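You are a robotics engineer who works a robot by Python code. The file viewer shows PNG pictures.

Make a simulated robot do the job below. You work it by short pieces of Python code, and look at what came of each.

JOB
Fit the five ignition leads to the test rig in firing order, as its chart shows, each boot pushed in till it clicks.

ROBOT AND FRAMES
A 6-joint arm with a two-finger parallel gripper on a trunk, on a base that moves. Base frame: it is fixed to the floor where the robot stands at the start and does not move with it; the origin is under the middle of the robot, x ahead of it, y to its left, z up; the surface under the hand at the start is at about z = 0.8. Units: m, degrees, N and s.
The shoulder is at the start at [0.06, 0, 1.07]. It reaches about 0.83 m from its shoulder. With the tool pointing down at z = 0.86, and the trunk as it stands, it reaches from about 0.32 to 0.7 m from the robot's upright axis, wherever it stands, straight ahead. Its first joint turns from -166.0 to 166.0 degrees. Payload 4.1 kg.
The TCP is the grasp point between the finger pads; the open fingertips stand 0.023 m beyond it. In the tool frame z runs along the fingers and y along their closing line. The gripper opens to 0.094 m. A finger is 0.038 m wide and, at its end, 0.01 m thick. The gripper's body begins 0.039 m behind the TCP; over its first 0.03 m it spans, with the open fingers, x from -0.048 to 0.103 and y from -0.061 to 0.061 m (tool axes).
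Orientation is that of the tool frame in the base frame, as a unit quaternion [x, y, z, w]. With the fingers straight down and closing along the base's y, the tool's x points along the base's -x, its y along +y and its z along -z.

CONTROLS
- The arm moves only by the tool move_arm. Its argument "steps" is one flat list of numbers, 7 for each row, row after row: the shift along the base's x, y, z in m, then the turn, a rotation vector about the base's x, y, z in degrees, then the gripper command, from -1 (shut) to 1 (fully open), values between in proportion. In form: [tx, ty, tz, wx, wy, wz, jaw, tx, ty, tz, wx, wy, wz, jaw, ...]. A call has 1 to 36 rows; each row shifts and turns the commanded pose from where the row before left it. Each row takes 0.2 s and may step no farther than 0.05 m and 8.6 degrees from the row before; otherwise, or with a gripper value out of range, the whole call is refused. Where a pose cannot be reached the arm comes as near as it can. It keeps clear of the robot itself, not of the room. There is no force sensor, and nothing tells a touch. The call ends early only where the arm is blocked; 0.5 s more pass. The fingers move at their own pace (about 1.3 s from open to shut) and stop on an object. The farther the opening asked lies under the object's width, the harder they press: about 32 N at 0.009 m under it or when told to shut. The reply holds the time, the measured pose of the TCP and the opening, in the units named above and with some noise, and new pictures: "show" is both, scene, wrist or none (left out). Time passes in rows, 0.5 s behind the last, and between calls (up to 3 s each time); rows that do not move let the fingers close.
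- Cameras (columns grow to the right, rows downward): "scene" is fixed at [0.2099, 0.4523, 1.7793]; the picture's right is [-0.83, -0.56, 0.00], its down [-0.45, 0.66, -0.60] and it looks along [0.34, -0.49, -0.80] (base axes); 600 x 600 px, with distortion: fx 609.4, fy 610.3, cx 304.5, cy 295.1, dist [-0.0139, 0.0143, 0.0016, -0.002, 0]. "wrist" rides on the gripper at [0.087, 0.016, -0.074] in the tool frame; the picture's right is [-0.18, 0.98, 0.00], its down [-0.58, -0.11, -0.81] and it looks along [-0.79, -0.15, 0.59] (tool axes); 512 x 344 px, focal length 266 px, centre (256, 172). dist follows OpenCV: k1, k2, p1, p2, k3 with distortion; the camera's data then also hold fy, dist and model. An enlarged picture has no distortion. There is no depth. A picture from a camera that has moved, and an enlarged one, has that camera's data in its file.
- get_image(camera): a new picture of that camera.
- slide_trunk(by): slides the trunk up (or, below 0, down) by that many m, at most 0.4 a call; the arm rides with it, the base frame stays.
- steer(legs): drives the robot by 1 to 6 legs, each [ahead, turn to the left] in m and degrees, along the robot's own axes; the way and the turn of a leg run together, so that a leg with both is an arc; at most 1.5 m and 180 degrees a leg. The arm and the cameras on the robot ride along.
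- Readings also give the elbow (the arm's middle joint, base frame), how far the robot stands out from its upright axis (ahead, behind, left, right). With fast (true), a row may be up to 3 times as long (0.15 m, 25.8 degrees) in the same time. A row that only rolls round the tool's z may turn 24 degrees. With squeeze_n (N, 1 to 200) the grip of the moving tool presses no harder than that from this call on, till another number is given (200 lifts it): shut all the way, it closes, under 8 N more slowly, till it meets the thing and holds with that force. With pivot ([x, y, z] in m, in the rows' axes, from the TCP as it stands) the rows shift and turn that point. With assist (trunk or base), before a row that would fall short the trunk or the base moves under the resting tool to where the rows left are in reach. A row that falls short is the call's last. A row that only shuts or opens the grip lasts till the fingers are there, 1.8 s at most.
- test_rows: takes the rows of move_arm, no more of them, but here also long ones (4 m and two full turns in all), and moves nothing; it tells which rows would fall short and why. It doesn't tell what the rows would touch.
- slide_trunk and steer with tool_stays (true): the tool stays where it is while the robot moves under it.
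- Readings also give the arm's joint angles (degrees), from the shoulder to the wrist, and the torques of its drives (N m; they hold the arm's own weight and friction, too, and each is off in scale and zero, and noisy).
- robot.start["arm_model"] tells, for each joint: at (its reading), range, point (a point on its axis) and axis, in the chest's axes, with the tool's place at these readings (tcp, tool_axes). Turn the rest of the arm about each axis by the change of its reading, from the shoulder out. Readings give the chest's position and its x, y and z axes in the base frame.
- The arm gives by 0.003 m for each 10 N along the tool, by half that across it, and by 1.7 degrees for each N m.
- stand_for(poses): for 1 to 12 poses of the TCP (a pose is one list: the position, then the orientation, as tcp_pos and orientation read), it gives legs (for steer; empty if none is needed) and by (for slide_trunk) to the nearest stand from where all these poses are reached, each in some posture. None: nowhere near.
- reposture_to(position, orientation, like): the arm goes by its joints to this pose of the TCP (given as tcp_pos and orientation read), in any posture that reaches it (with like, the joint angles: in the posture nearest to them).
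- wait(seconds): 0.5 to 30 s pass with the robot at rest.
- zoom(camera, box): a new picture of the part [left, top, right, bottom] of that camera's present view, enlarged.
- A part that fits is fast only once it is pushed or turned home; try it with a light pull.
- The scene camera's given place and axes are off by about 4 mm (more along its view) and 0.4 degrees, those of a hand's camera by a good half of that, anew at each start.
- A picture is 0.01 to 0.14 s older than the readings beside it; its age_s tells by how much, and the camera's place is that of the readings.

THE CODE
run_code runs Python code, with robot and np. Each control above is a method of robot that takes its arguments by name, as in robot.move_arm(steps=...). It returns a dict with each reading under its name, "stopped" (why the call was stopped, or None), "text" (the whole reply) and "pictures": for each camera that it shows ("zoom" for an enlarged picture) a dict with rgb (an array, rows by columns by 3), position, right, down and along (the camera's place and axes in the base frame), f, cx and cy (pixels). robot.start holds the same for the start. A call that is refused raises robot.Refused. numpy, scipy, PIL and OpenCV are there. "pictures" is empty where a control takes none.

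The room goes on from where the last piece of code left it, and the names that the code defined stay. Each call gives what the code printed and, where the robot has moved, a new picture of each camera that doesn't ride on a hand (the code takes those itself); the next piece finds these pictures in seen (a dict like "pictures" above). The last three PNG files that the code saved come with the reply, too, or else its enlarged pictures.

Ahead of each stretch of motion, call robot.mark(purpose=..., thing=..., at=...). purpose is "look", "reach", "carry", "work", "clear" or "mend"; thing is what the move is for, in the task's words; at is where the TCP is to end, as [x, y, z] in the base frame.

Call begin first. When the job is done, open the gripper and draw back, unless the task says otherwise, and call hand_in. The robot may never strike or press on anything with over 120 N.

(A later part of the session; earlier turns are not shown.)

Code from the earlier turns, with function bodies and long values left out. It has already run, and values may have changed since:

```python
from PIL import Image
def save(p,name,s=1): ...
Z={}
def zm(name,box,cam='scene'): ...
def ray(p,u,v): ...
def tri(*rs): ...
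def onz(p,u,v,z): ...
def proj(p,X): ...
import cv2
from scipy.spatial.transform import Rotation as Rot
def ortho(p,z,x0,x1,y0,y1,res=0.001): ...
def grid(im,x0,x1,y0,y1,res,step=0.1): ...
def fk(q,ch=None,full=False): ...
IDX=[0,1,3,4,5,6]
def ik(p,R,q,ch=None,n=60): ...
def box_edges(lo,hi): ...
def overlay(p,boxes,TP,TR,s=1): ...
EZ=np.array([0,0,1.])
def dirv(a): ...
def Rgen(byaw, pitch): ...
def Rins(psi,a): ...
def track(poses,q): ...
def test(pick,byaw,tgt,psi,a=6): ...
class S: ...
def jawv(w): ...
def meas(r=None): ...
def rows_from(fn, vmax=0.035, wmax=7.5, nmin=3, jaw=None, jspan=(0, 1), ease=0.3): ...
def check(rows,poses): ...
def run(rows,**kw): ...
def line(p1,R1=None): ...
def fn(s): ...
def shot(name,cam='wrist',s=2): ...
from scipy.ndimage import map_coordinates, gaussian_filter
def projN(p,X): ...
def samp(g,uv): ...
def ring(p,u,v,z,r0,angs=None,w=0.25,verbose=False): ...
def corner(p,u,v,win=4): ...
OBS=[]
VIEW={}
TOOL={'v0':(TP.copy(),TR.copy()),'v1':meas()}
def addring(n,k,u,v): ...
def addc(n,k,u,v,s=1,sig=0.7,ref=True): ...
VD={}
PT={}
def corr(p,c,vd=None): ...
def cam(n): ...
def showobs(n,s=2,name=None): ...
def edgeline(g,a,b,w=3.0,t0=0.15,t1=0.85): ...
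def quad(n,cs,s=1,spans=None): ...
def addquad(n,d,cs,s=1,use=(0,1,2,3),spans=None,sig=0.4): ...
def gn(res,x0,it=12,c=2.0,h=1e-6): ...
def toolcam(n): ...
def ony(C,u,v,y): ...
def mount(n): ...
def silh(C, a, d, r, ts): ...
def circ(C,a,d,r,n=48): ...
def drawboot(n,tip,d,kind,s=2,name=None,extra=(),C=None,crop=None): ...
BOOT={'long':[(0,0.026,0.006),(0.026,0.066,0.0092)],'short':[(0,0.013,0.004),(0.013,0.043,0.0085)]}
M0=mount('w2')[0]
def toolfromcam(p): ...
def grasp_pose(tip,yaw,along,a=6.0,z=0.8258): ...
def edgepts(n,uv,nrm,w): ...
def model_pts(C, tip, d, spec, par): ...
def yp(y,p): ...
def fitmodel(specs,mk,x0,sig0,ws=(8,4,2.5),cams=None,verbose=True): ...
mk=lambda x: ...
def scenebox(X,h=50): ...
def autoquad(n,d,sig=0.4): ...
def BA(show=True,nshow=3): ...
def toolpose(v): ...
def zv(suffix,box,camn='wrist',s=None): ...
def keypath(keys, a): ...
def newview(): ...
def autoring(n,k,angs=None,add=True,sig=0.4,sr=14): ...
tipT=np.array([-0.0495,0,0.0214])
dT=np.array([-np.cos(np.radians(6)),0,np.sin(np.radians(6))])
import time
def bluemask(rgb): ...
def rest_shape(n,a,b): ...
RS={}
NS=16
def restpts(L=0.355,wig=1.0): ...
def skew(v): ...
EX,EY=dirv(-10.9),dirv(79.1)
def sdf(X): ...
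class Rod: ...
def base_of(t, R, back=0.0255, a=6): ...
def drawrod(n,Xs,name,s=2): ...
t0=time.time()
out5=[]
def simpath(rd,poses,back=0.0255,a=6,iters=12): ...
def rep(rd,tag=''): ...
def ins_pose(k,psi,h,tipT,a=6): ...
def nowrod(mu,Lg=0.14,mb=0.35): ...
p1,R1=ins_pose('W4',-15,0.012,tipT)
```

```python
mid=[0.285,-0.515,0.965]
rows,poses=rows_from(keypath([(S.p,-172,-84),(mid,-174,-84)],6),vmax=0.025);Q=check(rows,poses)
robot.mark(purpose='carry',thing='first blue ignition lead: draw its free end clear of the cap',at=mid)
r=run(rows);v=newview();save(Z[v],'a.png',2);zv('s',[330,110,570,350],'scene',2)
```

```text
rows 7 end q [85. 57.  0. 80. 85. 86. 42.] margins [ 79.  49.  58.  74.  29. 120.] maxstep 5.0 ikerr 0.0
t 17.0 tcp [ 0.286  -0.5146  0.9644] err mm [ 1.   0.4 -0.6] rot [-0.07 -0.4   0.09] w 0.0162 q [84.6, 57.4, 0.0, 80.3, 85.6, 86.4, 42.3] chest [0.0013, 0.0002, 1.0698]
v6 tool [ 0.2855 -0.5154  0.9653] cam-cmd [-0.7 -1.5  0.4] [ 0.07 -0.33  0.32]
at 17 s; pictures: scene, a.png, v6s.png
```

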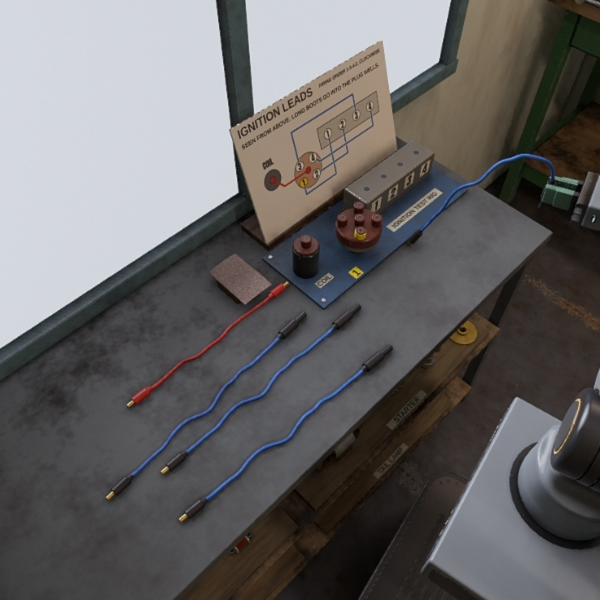

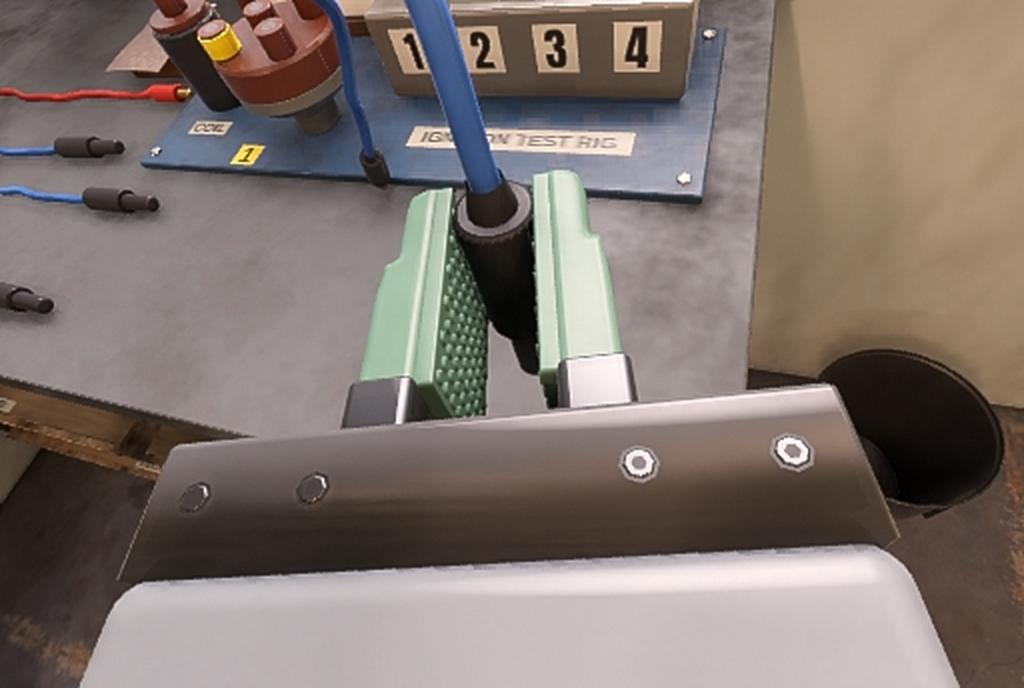

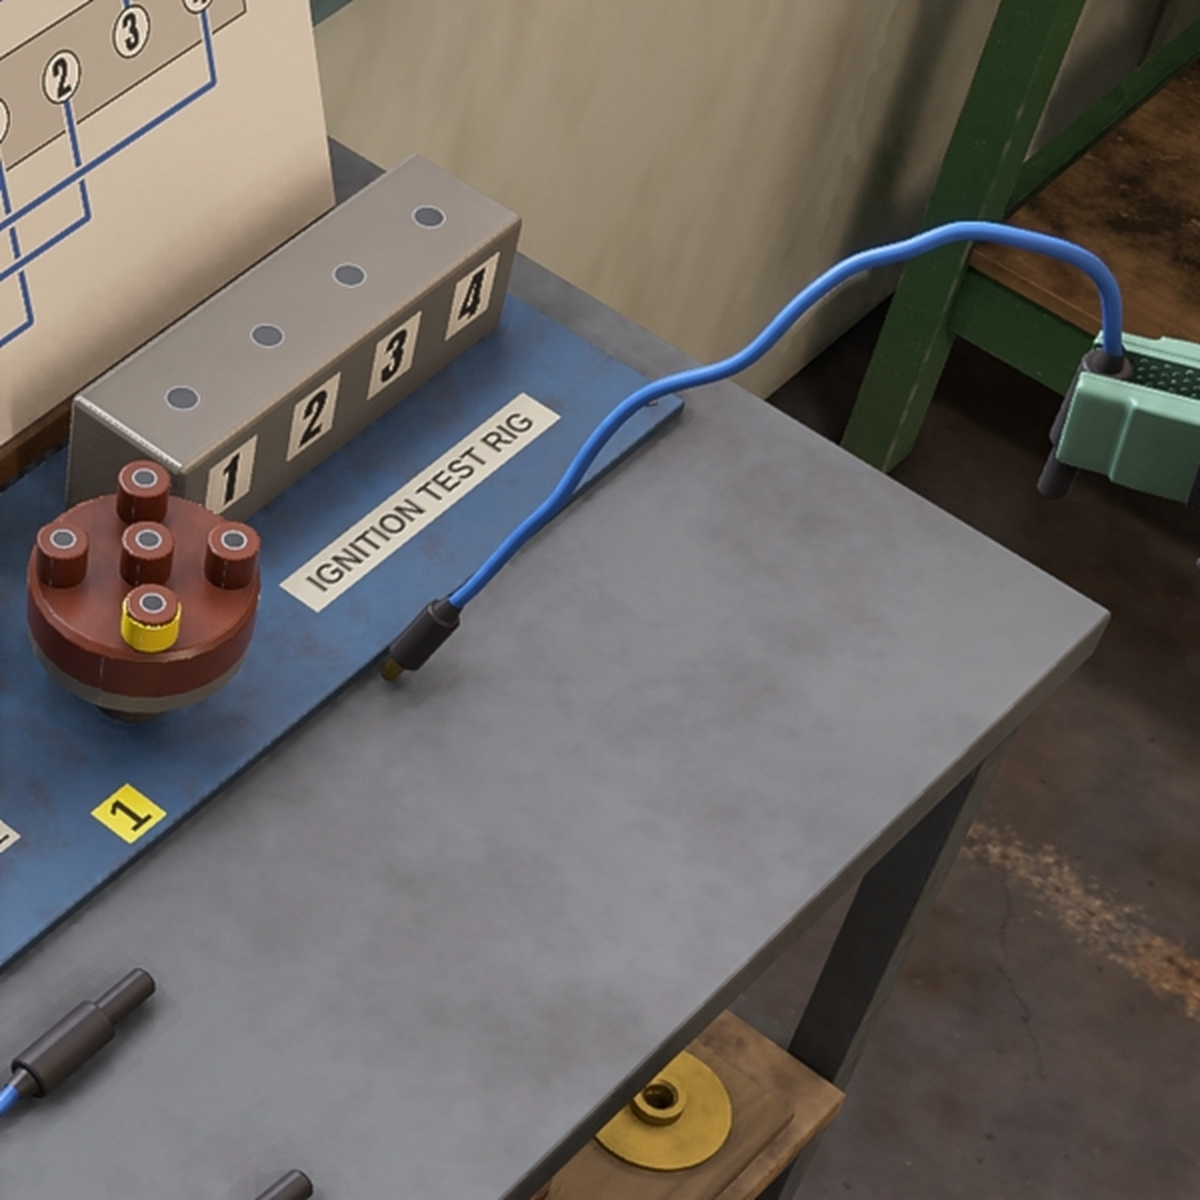

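```python
print('tip',onz(cam('v6s'),388/2,675/2,0.803))
psi=-15
p1,R1=ins_pose('W4',psi,0.008,tipT);p1=p1-S.bias
rows,poses=rows_from(keypath([(S.p,-174,-84),([0.43,-0.57,0.95],-184,-84),([0.55,-0.562,0.945],-193,-84),(p1,psi-180,-84)],6),vmax=0.028);Q=check(rows,poses)
robot.mark(purpose='carry',thing='long boot of the first blue lead to plug well 4',at=[float(x) for x in p1])
r=run(rows);v=newview()
def inspect_ins(k,kind,tipT,dT,sh=35):
    v='v%d'%S.vid;t,R=toolpose(v)
    n1=zv('h',[200,120,320,205]);n2=zv('t',scenebox(PT[k]+EZ*0.02),'scene')
    r0=0.00705 if k[0]=='W' else 0.00462
    drawboot(n1,t+R@tipT,R@dT,kind,2,'a.png',[(PT[k],EZ,r0)]);drawboot(n2,t+R@tipT,R@dT,kind,3,'b.png',[(PT[k],EZ,r0)],crop=(120,120,520,480))
    print('tip - socket mm',((t+R@tipT-PT[k])*1000).round(2),'axis',R@dT);save(Z[v],'c.png',2)
inspect_ins('W4','long',tipT,dT)
```

```text
tip [ 0.5069 -0.3715  0.803 ]
rows 15 end q [ 55.  79.   0.  43. 115.  45.  51.] margins [ 80.  39.  41.  49.  29. 121.] maxstep 4.0 ikerr 0.0
t 20.6 tcp [ 0.5863 -0.5547  0.934 ] err mm [ 1.8  0.2 -0.2] rot [ 0.01 -0.03 -0.31] w 0.0162 q [55.0, 78.7, 0.0, 42.4, 115.6, 45.0, 51.0] chest [0.0014, 0.0002, 1.0698]
v7 tool [ 0.5851 -0.5551  0.9344] cam-cmd [-1.5 -0.6 -0.5] [ 0.12 -0.1  -0.19]
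tip - socket mm [-0.17  0.16  7.21] axis [ 0.0017  0.0021 -1.    ]
at 21 s; pictures: scene, a.png, b.png, c.png
```

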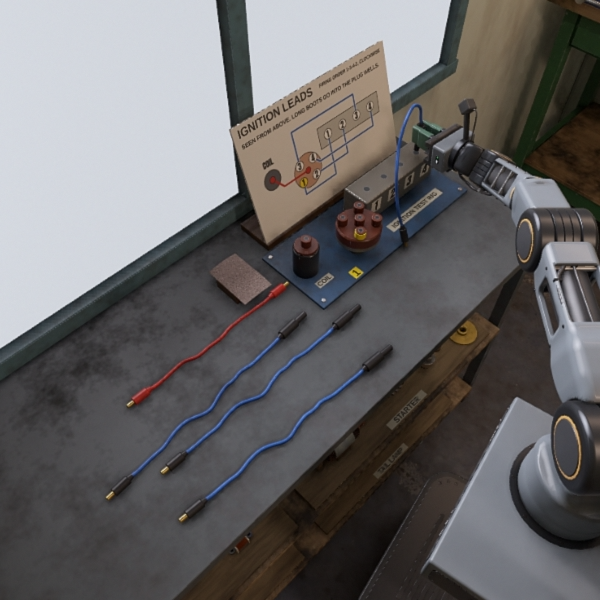

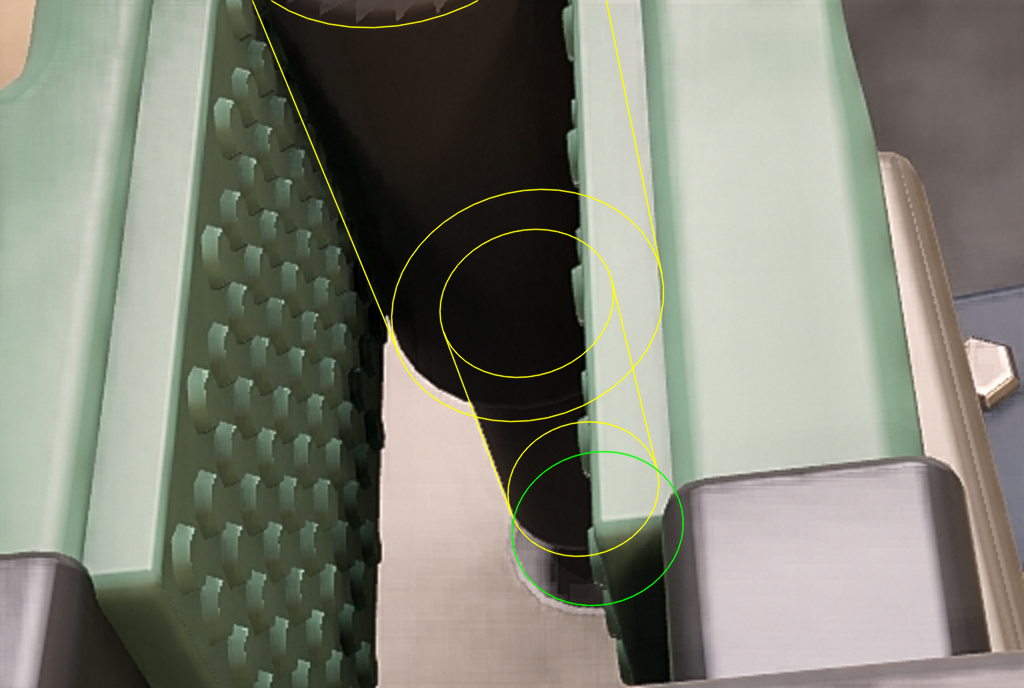

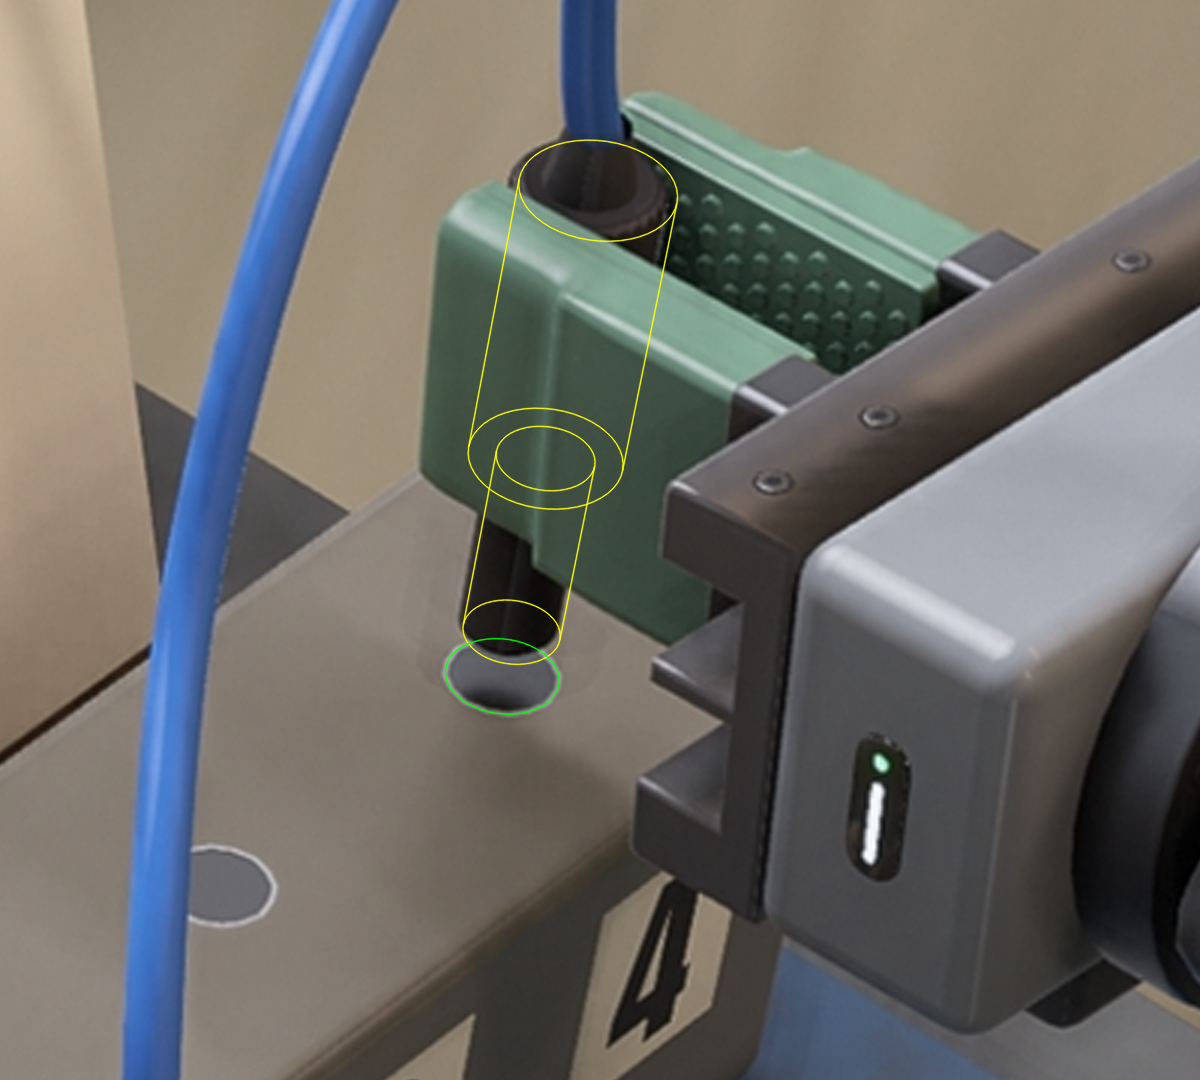

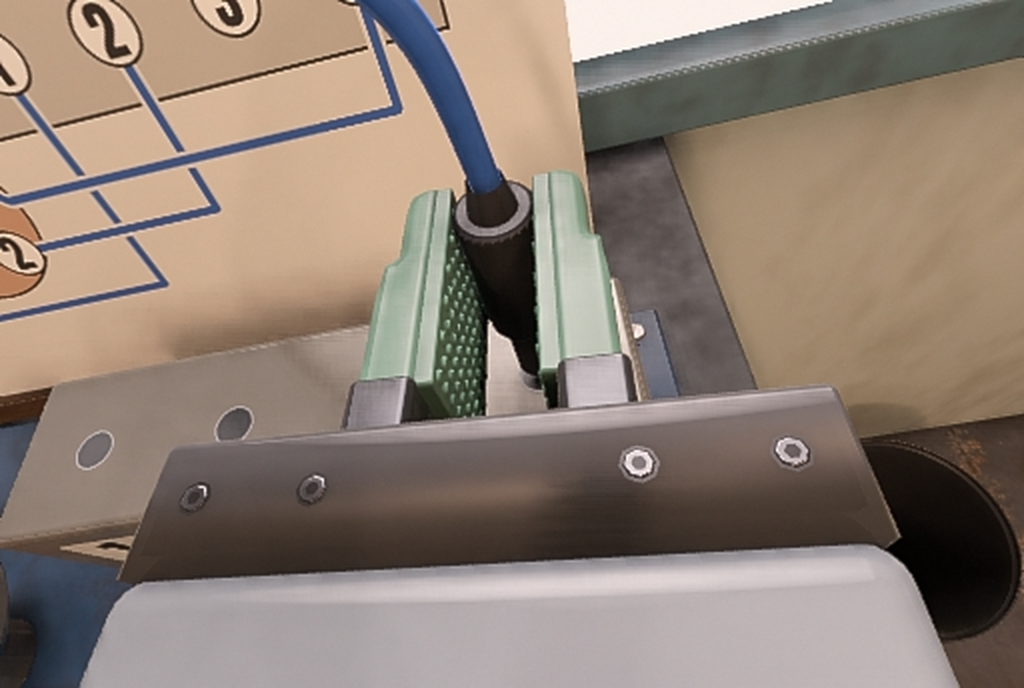

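```python
def fitview(v,verbose=True):
    ob=[o for o in OBS if VIEW[o[0]][1]==v and (VIEW[o[0]][0]=='wrist')!=(o[1][0]=='#')]
    def res(d):
        VD[v]=d;r=[]
        for n,k,uv,sg in ob:
            X=PT[k]
            if k[0]=='#': t,R=toolpose(v);X=t+R@X
            r+=list((projN(cam(n),X)-uv)/sg)
        return np.r_[r,d[:3]/0.0008,d[3:]/0.001]
    s=gn(res,np.zeros(6));rr=res(s.x)
    if verbose: print('view',v,(s.x[:3]*1000).round(2),np.degrees(s.x[3:]).round(2),'res',rr[:-6].round(1),'true-cmd',((toolpose(v)[0]-S.p)*1000).round(2))
def autoscrew(n,keys,sr=8):
    v=VIEW[n][1];t,R=toolpose(v);C=cam(n);g=gaussian_filter(Z[n]['rgb'].astype(float).mean(2),0.7)
    th=np.linspace(0,2*np.pi,24,endpoint=False);D=np.outer(np.cos(th),R[:,1])+np.outer(np.sin(th),R[:,2])
    for k in keys:
        X=t+R@PT[k];e=[projN(C,X+D*r_) for r_ in (0.0019,0.0027,0.0034)];best=[]
        for du in np.arange(-sr,sr+.1,.25):
            for dv in np.arange(-sr,sr+.1,.25):
                I=[samp(g,q+[du,dv]) for q in e];best.append((np.sqrt(np.abs(I[0]-I[1])).mean()-1.0*np.sqrt(np.abs(I[2]-I[1])).mean(),du,dv))
        sc,du,dv=max(best);print(k,round(sc,2),du,dv,projN(C,X)+[du,dv]);OBS.append((n,k,projN(C,X)+[du,dv],1.0))
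zv('w',[20,180,150,260])
autoring('v7w','W2');autoring('v7w','W3',np.arange(-100,100,5))
for k,(u,v_) in {'#b':(1131,261),'#c':(878,416),'#d':(773,482)}.items(): addc('v7t',k,u+360,v_+360,3,0.7,False)
n0=len(OBS);autoscrew('v7t',['#b','#c','#d']);del OBS[n0:];print([o[2] for o in OBS[-3:]])
fitview('v7')
def fit_inhand(v,kind,specs,x0,sig=(.0015,.0005,.0015,3,1.),ws=(8,4,2.5)):
    t,R=toolpose(v)
    def dTf(x): a,b=np.radians(x[3:5]);return np.array([-np.cos(a)*np.cos(b),np.sin(b),np.sin(a)*np.cos(b)])
    mk=lambda x:(t+R@x[:3],R@dTf(x),BOOT[kind])
    x=fitmodel(specs,mk,x0,sig,ws);return x,x[:3],dTf(x)
specs={'v7h':[('side',0,0,.001,.014),('rim',0,0,-75,5),('rim',1,0,-75,-15,0.002)],'v7t':[('side',0,0,.002,.016),('side',0,1,.002,.008),('rim',0,0,-70,70)]}
for n in specs:
    t,R=toolpose('v7');U,N=model_pts(cam(n),t+R@tipT,R@dT,specs[n],BOOT['long']);print(n,U[::10].round(),U[9::10].round())
```

```text
ring [380.64 142.32] r 6.93 n 56 rms 0.262
    v7w W2 shift px [-3.1  2.4] mm [-0.26  0.59  0.  ]
numpy/_core/_methods.py:222: RuntimeWarning: Degrees of freedom <= 0 for slice
  ret = _var(a, axis=axis, dtype=dtype, out=out, ddof=ddof,
numpy/_core/_methods.py:180: RuntimeWarning: invalid value encountered in divide
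  arrmean = um.true_divide(arrmean, div, out=arrmean,
numpy/_core/_methods.py:214: RuntimeWarning: invalid value encountered in scalar divide
  ret = ret.dtype.type(ret / rcount)
ring [689.27  99.84] r 6.9 n 0 rms nan
    v7w W3 shift px [14. 11.] mm [-3.03 -2.08  0.  ]
#b 1.44 -1.0 -2.5 [497.3403 205.6738]
#c 1.87 -2.0 -2.5 [411.9869 257.915 ]
#d 1.78 -1.25 -2.75 [377.223  279.5226]
[array([497., 207.]), array([412.6667, 258.6667]), array([377.6667, 280.6667])]
view v7 [ 0.78 -0.2   0.19] [-0.06 -0.02  0.07] res [  5.5   3.8 -35.8 -16.5  -0.4  -0.6  -0.3   0.4  -1.    0.3] true-cmd [ 1.34 -0.39  0.38]
v7h [[328. 232.]
 [329. 238.]
 [330. 137.]] [[318. 190.]
 [297. 274.]
 [295. 192.]]
v7t [[306. 328.]
 [274. 322.]
 [304. 333.]] [[312. 298.]
 [276. 310.]
 [274. 328.]]
at 21 s; pictures: 076_zoom.png
```

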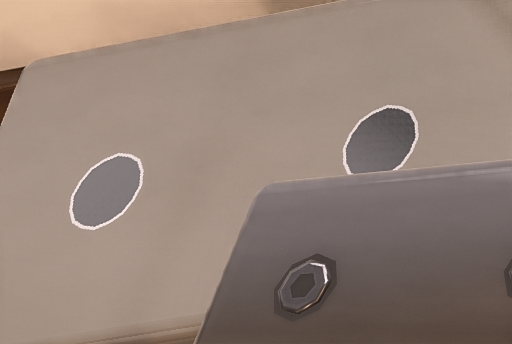

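```python
OBS[:]=[o for o in OBS if o[0]!='v7w'];VD['v7']=np.zeros(6)
autoring('v7w','W1');autoring('v7w','W2',np.arange(-110,130,5))
fitview('v7')
specs={'v7h':[('side',0,1,.001,.012),('rim',0,0,0,75),('rim',1,0,15,75,0.002)],'v7t':[('side',0,1,.002,.016),('side',0,0,.002,.008),('rim',0,0,-70,70)]}
x,tipT1,dT1=fit_inhand('v7','long',specs,[*tipT,6,0])
t,R=toolpose('v7');print('tip - socket mm',((t+R@tipT1-PT['W4'])*1000).round(2),'axis',R@dT1)
drawboot('v7h',t+R@tipT1,R@dT1,'long',2,'a.png',[(PT['W4'],EZ,0.00705)]);drawboot('v7t',t+R@tipT1,R@dT1,'long',4,'b.png',[(PT['W4'],EZ,0.00705)],crop=(220,140,420,380))
```

```text
ring [106.57 190.77] r 6.99 n 60 rms 0.081
    v7w W1 shift px [-4.6  3.6] mm [-0.41  0.86  0.  ]
ring [380.52 142.62] r 6.96 n 48 rms 0.068
    v7w W2 shift px [-3.2  2.7] mm [-0.32  0.61  0.  ]
view v7 [ 0.58 -0.49 -0.14] [-0.03  0.05 -0.01] res [ 0.5  0.1  0.4  0.9 -0.3  0.7  0.9 -0.8 -0.9  1.4] true-cmd [ 1.13 -0.68  0.05]
fit [-0.0499 -0.      0.0219  6.3961 -0.2923] med|res| 0.41 sd [0.0001 0.0001 0.0001 0.2704 0.2664]
tip - socket mm [ 0.78 -0.44  6.62] axis [ 0.0089  0.0047 -0.9999]
at 21 s; pictures: a.png, b.png
```

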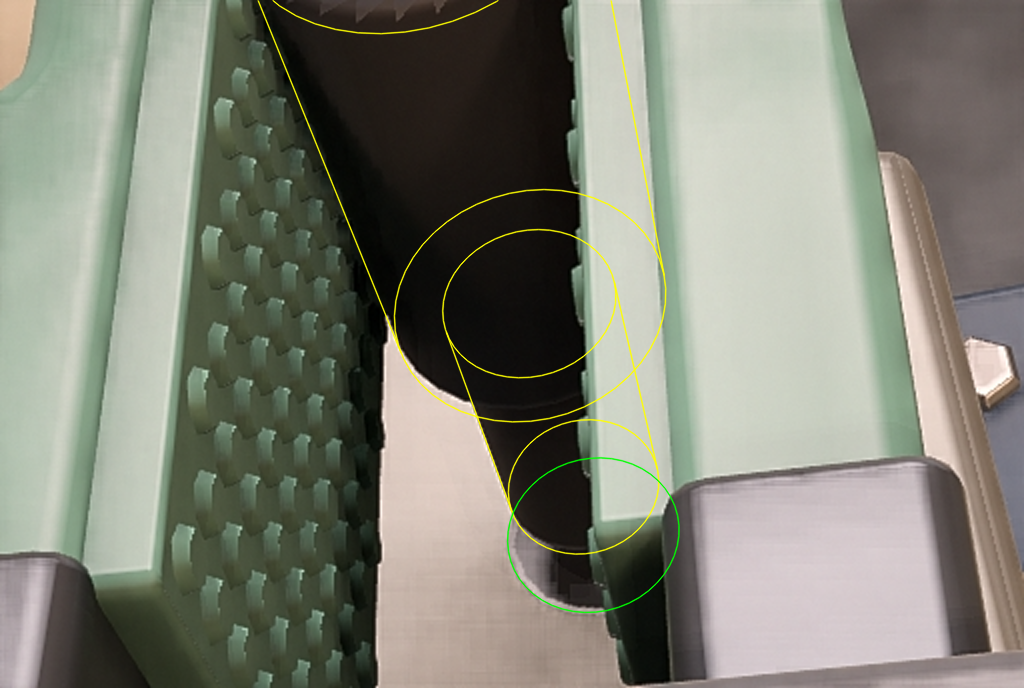

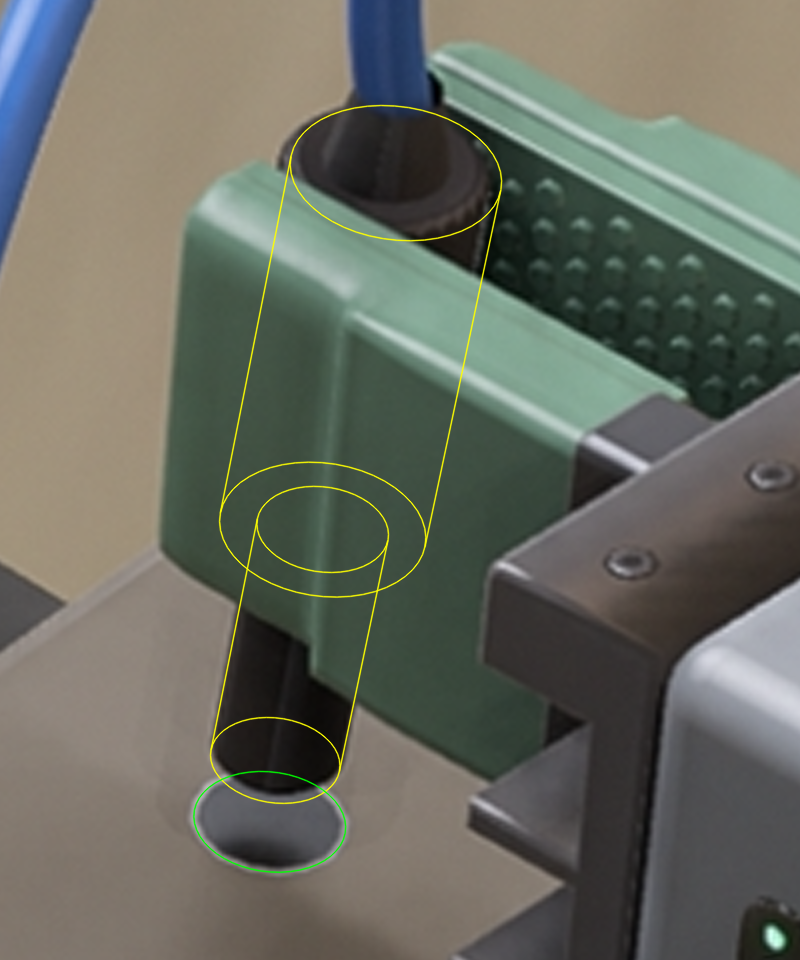

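```python
robot.mark(purpose='work',thing='push the long boot into plug well 4',at=[float(x) for x in S.p+[-0.0007,0.0004,-0.036]])
print(S.last['joint torques'])
r=run([[-0.0007,0.0004,-0.003,0,0,0,-1],[0,0,-0.004,0,0,0,-1],[0,0,-0.004,0,0,0,-1],[0,0,-0.004,0,0,0,-1]]);print(r['joint torques'])
v=newview();inspect_ins('W4','long',tipT1,dT1)
```

```text
[0.71, -29.44, 0.85, -7.49, 0.86, 0.67, 0.08]
t 21.7 tcp [ 0.5833 -0.5552  0.9248] err mm [-0.5 -0.7  5.6] rot [-0.22 -0.57 -0.13] w 0.0162 q [55.2, 80.6, 0.0, 40.7, 116.2, 45.5, 50.3] chest [0.0002, 0.0005, 1.0707]
[0.89, -20.41, 0.84, -3.79, -0.14, -0.47, 0.1]
v8 tool [ 0.5835 -0.5551  0.923 ] cam-cmd [-1.7 -0.8  5.7] [-0.23 -0.4  -0.06]
tip - socket mm [-1.02 -0.17 -4.54] axis [ 0.015  -0.0008 -0.9999]
at 22 s; pictures: scene, a.png, b.png, c.png
```

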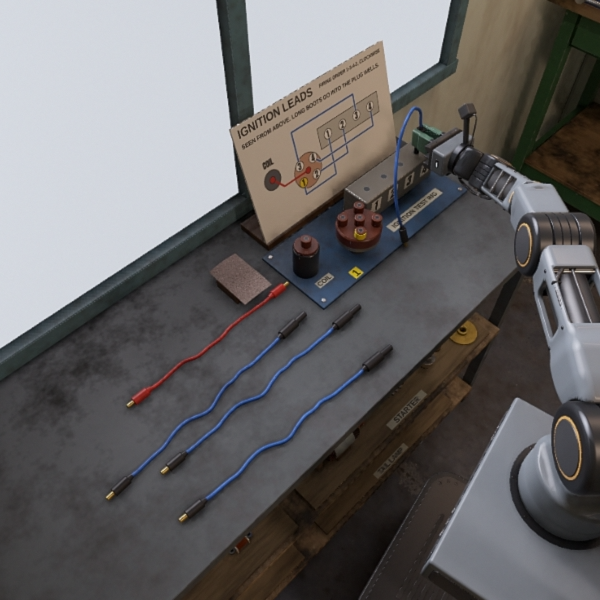

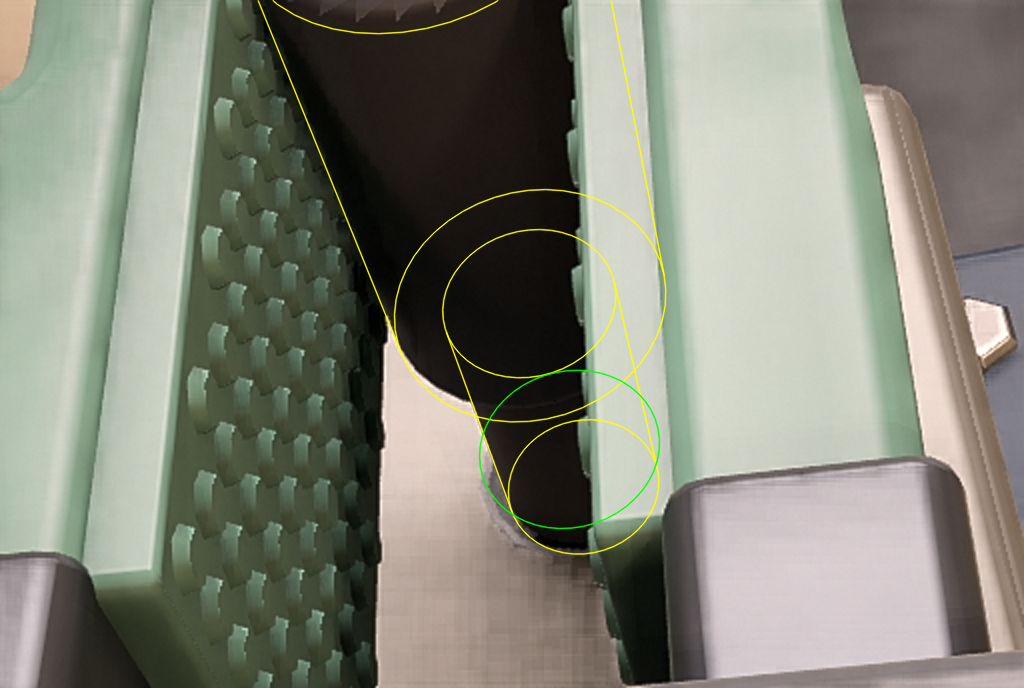

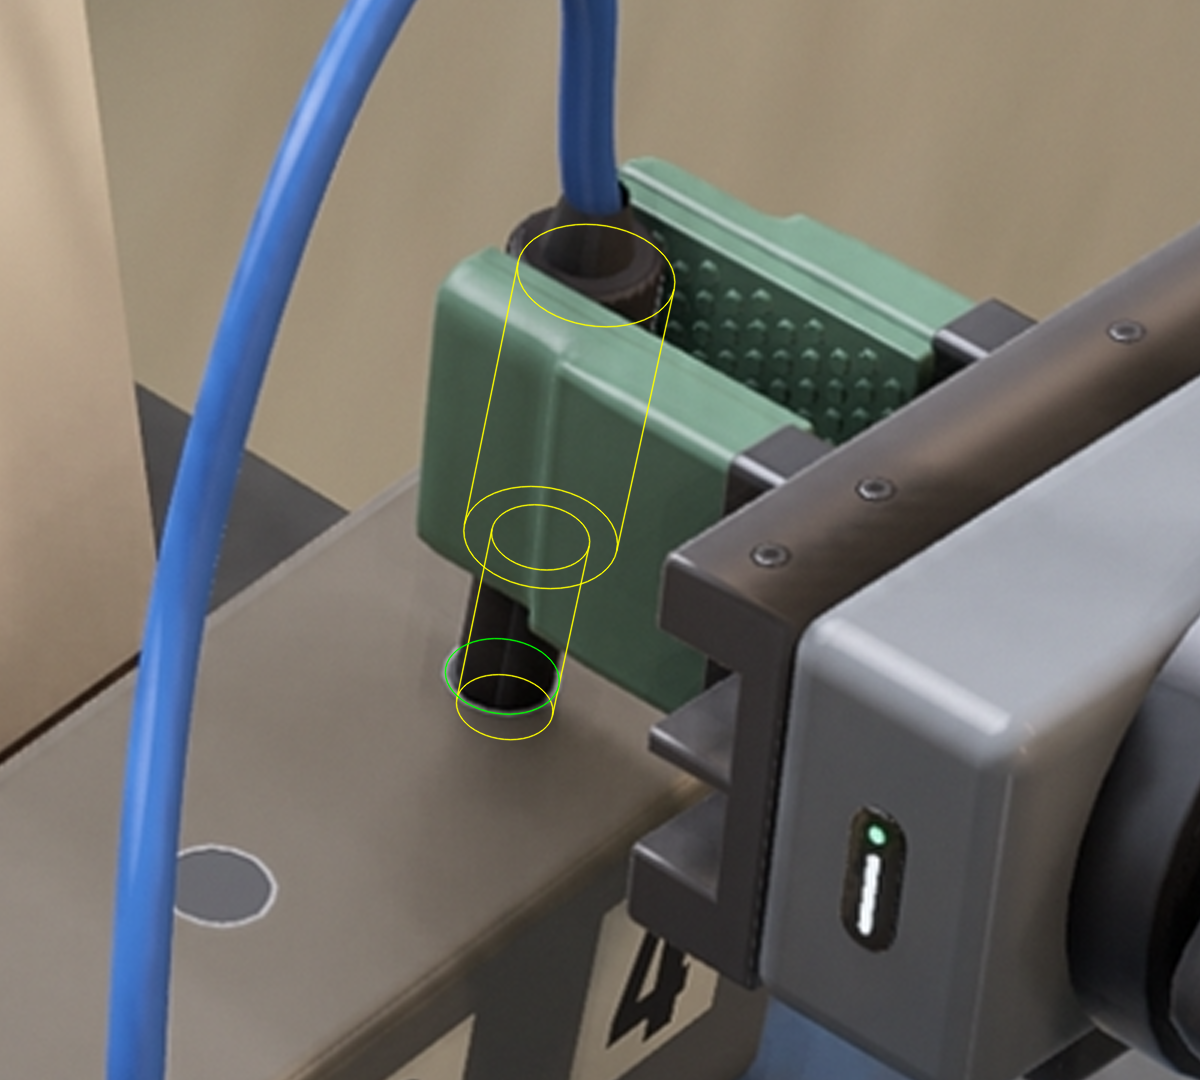

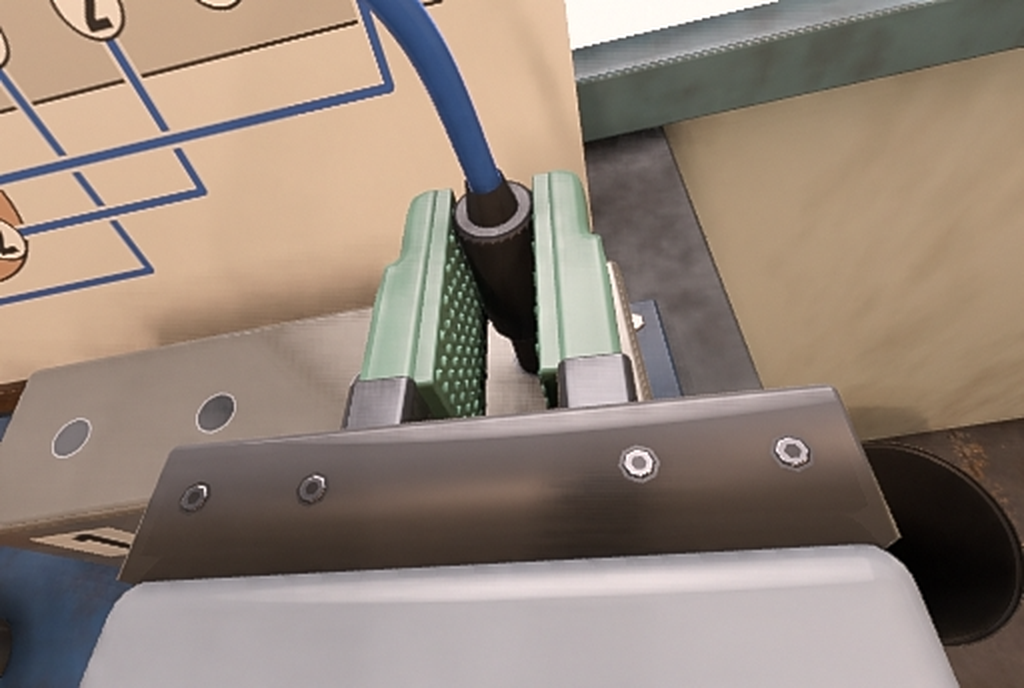

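```python
TOOL['v8']=(0.5*meas()[0]+0.5*(S.p+np.array([-0.0017,-0.0008,0.0057])),TOOL['v8'][1])
def setview(v,t):
    R=TOOL[v][1];TOOL[v]=(np.array(t),R)
    for n in VIEW:
        if VIEW[n]==('wrist',v): Z[n]['position']=TOOL[v][0]+R@M0
setview('v8',TOOL['v8'][0])
zv('w',[10,180,140,260]);autoring('v8w','W1');autoring('v8w','W2')
for k,(u,v_) in {'#b':(1126,331),'#c':(875,489),'#d':(770,554)}.items(): addc('v8t',k,u+360,v_+360,3,0.7,False)
fitview('v8')
specs={'v8h':[('side',0,1,.003,.012),('rim',1,0,15,75,0.002)],'v8t':[('side',0,1,.008,.016),('side',0,0,.005,.009)]}
x,tipT2,dT2=fit_inhand('v8','long',specs,[*tipT1,5.5,0],sig=(.0004,.0005,.0015,1,1.),ws=(5,3))
t,R=toolpose('v8');print('tip - socket mm',((t+R@tipT2-PT['W4'])*1000).round(2),'axis',R@dT2)
drawboot('v8h',t+R@tipT2,R@dT2,'long',4,'a.png',[(PT['W4'],EZ,0.00705)],crop=(170,130,380,320));drawboot('v8t',t+R@tipT2,R@dT2,'long',6,'b.png',[(PT['W4'],EZ,0.00705)],crop=(230,180,380,380))
Image.fromarray(Z['v8t']['rgb'][290:380,240:330]).resize((900,900),Image.LANCZOS).save('c.png')
```

```text
ring [101.47 167.89] r 6.95 n 60 rms 0.078
    v8w W1 shift px [-0.5 11.3] mm [-2.37 -0.32  0.  ]
ring [386.12 118.12] r 6.94 n 60 rms 0.078
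    v8w W2 shift px [ 1.3 10.5] mm [-2.2  -0.28  0.  ]
view v8 [ 1.71 -0.12  0.54] [-0.01 -0.01 -0.07] res [ 0.9 -0.9 -1.1  0.7  0.1 -0.2 -0.2 -0.1 -0.6  0.5] true-cmd [ 0.6  -0.86  6.17]
fit [-0.0505 -0.      0.022   5.6047  0.0328] med|res| 0.42 sd [0.0005 0.0001 0.0001 0.6759 0.2673]
tip - socket mm [-0.09 -0.5  -2.71] axis [ 0.0003 -0.0029 -1.    ]
at 22 s; pictures: a.png, b.png, c.png
```

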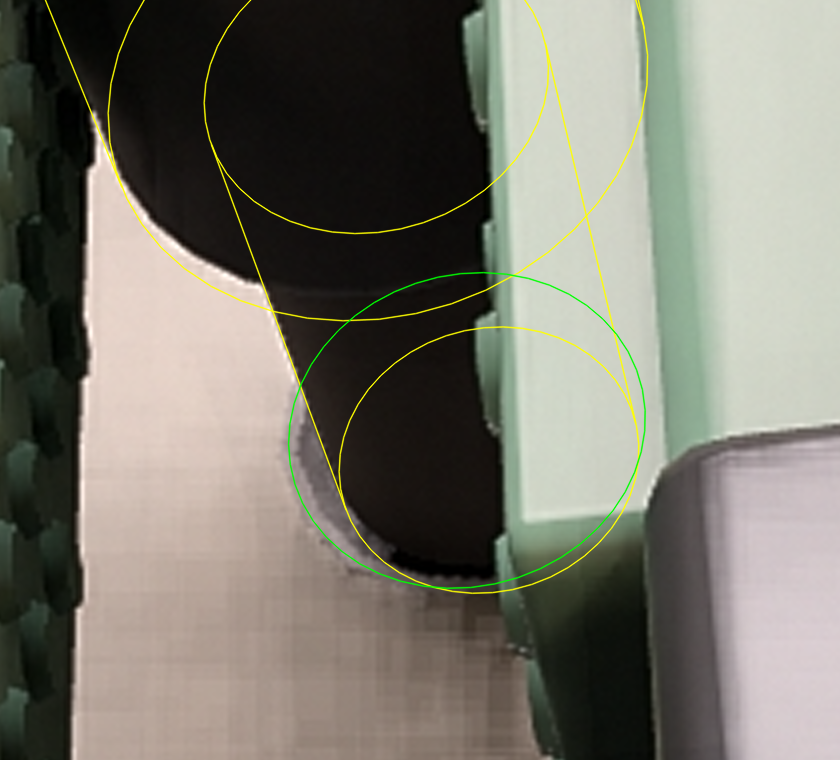

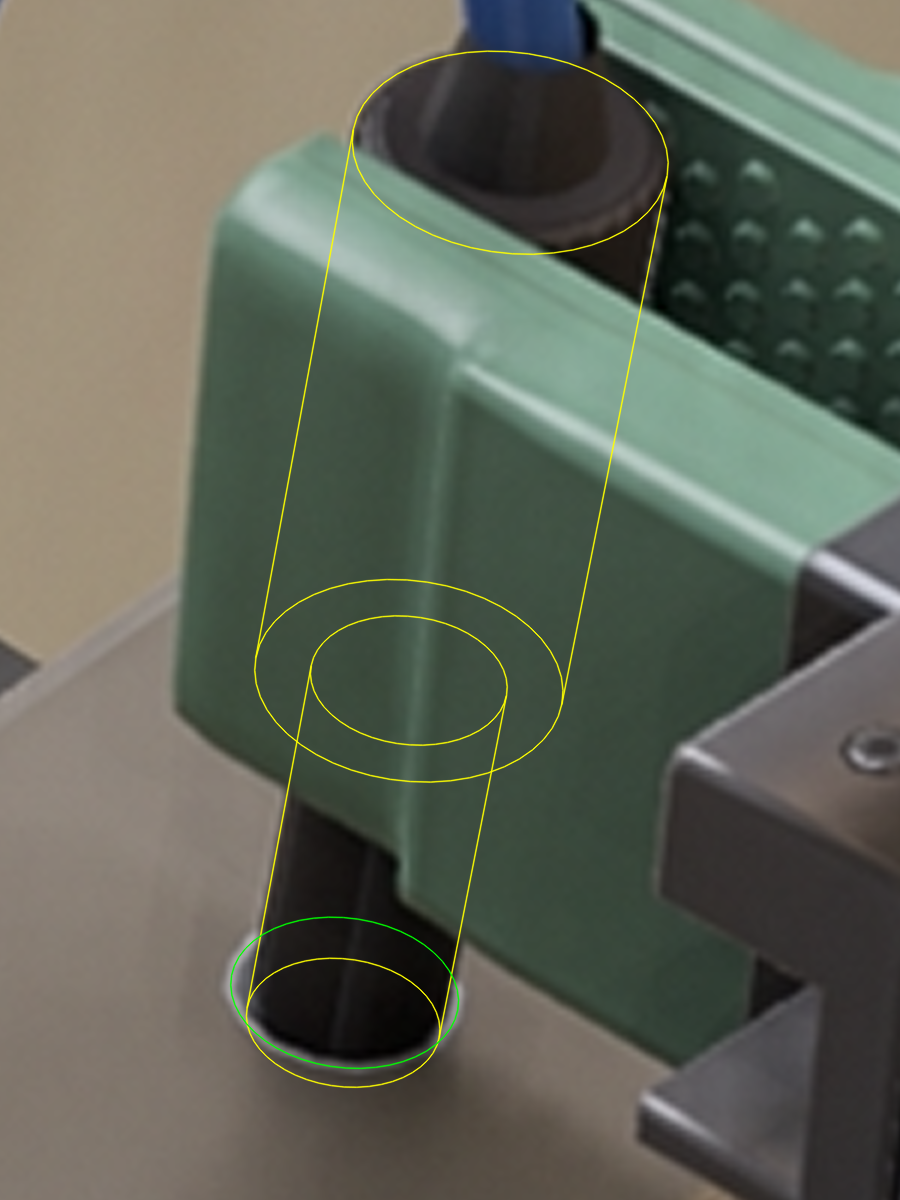

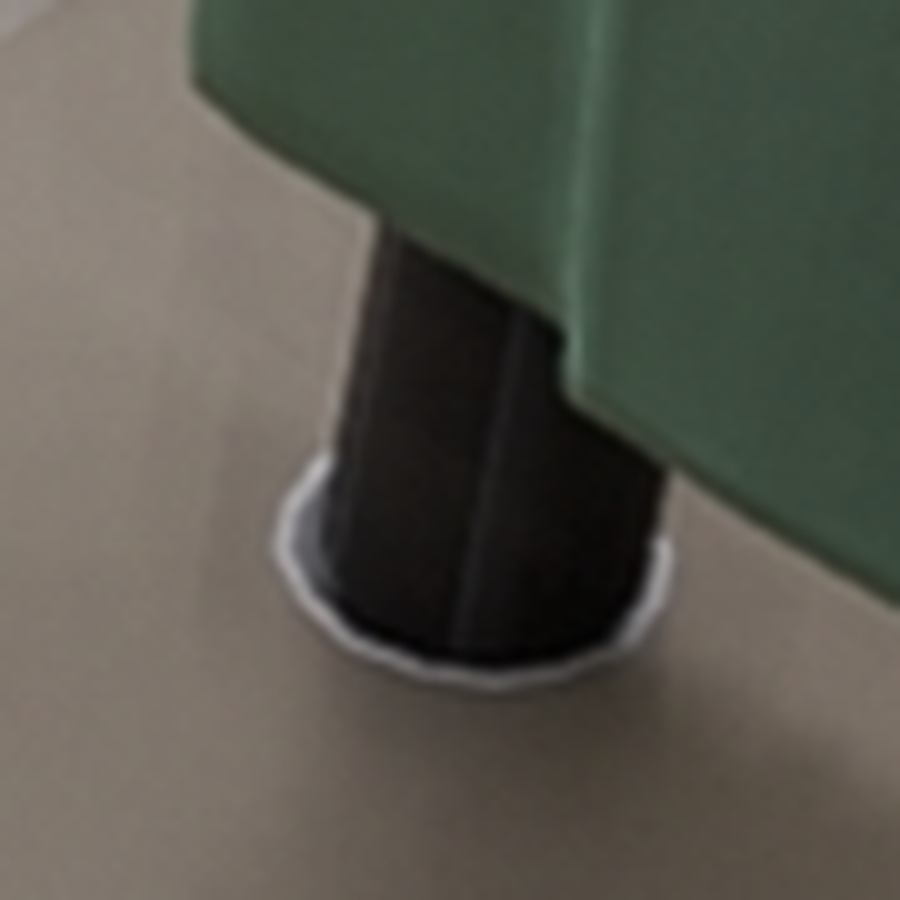

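```python
def force(r,r0):
    # tool force from the change of the joint torques
    q=np.array(r['joint angles']);pp,RR,pts,axs=fk(q,None,True)
    J=np.array([np.cross(axs[i],pp-pts[i]) for i in IDX]);dt=(np.array(r['joint torques'])-np.array(r0['joint torques']))[IDX]
    return np.linalg.lstsq(J,dt,rcond=None)[0]
rfree=S.log[-2][2];print(force(S.last,rfree))
r=run([[0.0003,0.0003,0.005,0,0,0,-1],[0.0005,0.0005,0,0,0,0,-1],[0,0,-0.003,0,0,0,-1],[0,0,-0.003,0,0,0,-1],[0,0,-0.003,0,0,0,-1]]);print(r['joint torques'],force(r,rfree))
zv('t2',scenebox(PT['W4']+EZ*0.02),'scene');Image.fromarray(Z['v8t2']['rgb'][220:400,210:390]).resize((900,900),Image.LANCZOS).save('c.png')
```

```text
[  4.2627  -4.6598 -12.4426]
t 23.1 tcp [ 0.5856 -0.5545  0.9167] err mm [ 1.  -0.8  1.5] rot [-0.22  0.08 -0.2 ] w 0.0162 q [55.0, 81.5, 0.0, 40.2, 116.2, 45.2, 50.0] chest [0.0004, -0.0, 1.0706]
[-1.26, -25.1, 0.82, -6.31, 0.43, 0.54, 0.08] [ 6.0361 -2.4479 -6.227 ]
at 23 s; pictures: scene, c.png
```

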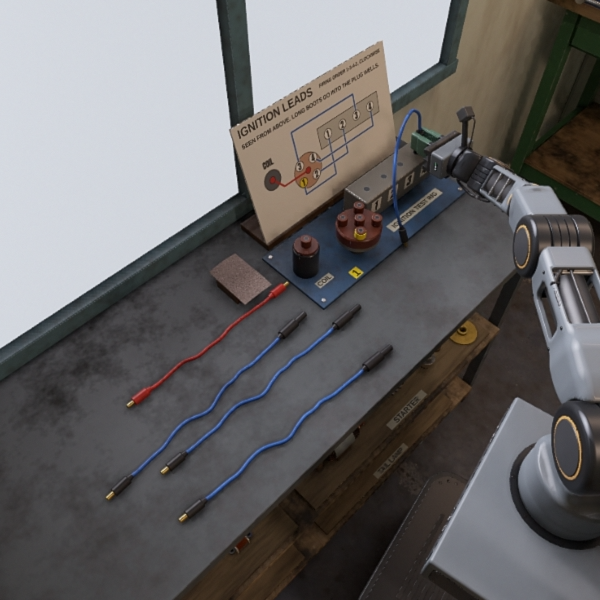

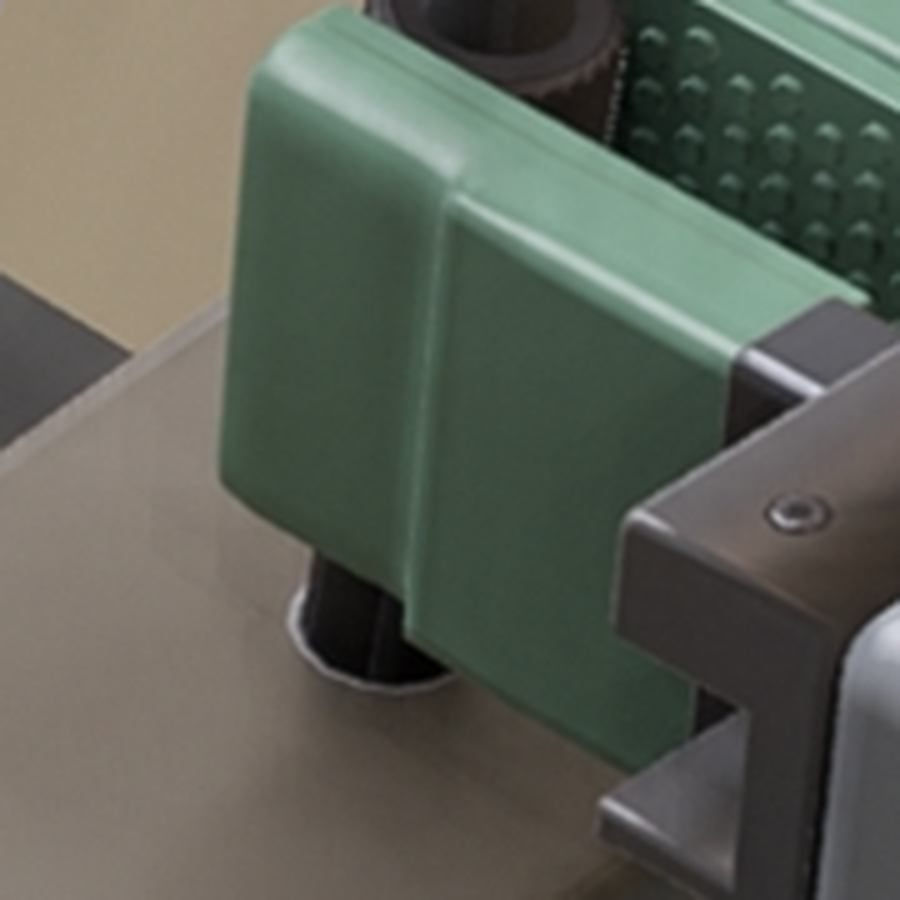

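```python
r=run([[0,0,-0.003,0,0,0,-1]]+[[0,0,-0.004,0,0,0,-1]]*3+[[0,0,-0.003,0,0,0,-1]]);print(S.p,r['joint torques'],force(r,rfree))
def look_ins(k):
    n=zv('u%d'%len(S.log),scenebox(PT[k]+EZ*0.02),'scene');Image.fromarray(Z[n]['rgb'][180:420,190:430]).resize((960,960),Image.LANCZOS).save('c.png')
    p=robot.zoom(camera='wrist',box=[190,85,340,205])['pictures']['zoom'];save(p,'b.png',2)
look_ins('W4')
```

```text
t 24.4 tcp [ 0.5844 -0.5542  0.9041] err mm [-0.2 -0.5  6.9] rot [-0.31 -0.65 -0.04] w 0.0162 q [55.1, 84.2, 0.0, 37.5, 116.6, 45.8, 49.7] chest [0.0001, 0.0004, 1.0705]
[ 0.5846 -0.5537  0.8972] [-0.22, -19.35, 0.75, -3.78, -0.43, -0.51, 0.1] [  6.9204  -5.2742 -14.1779]
at 24 s; pictures: scene, c.png, b.png
```

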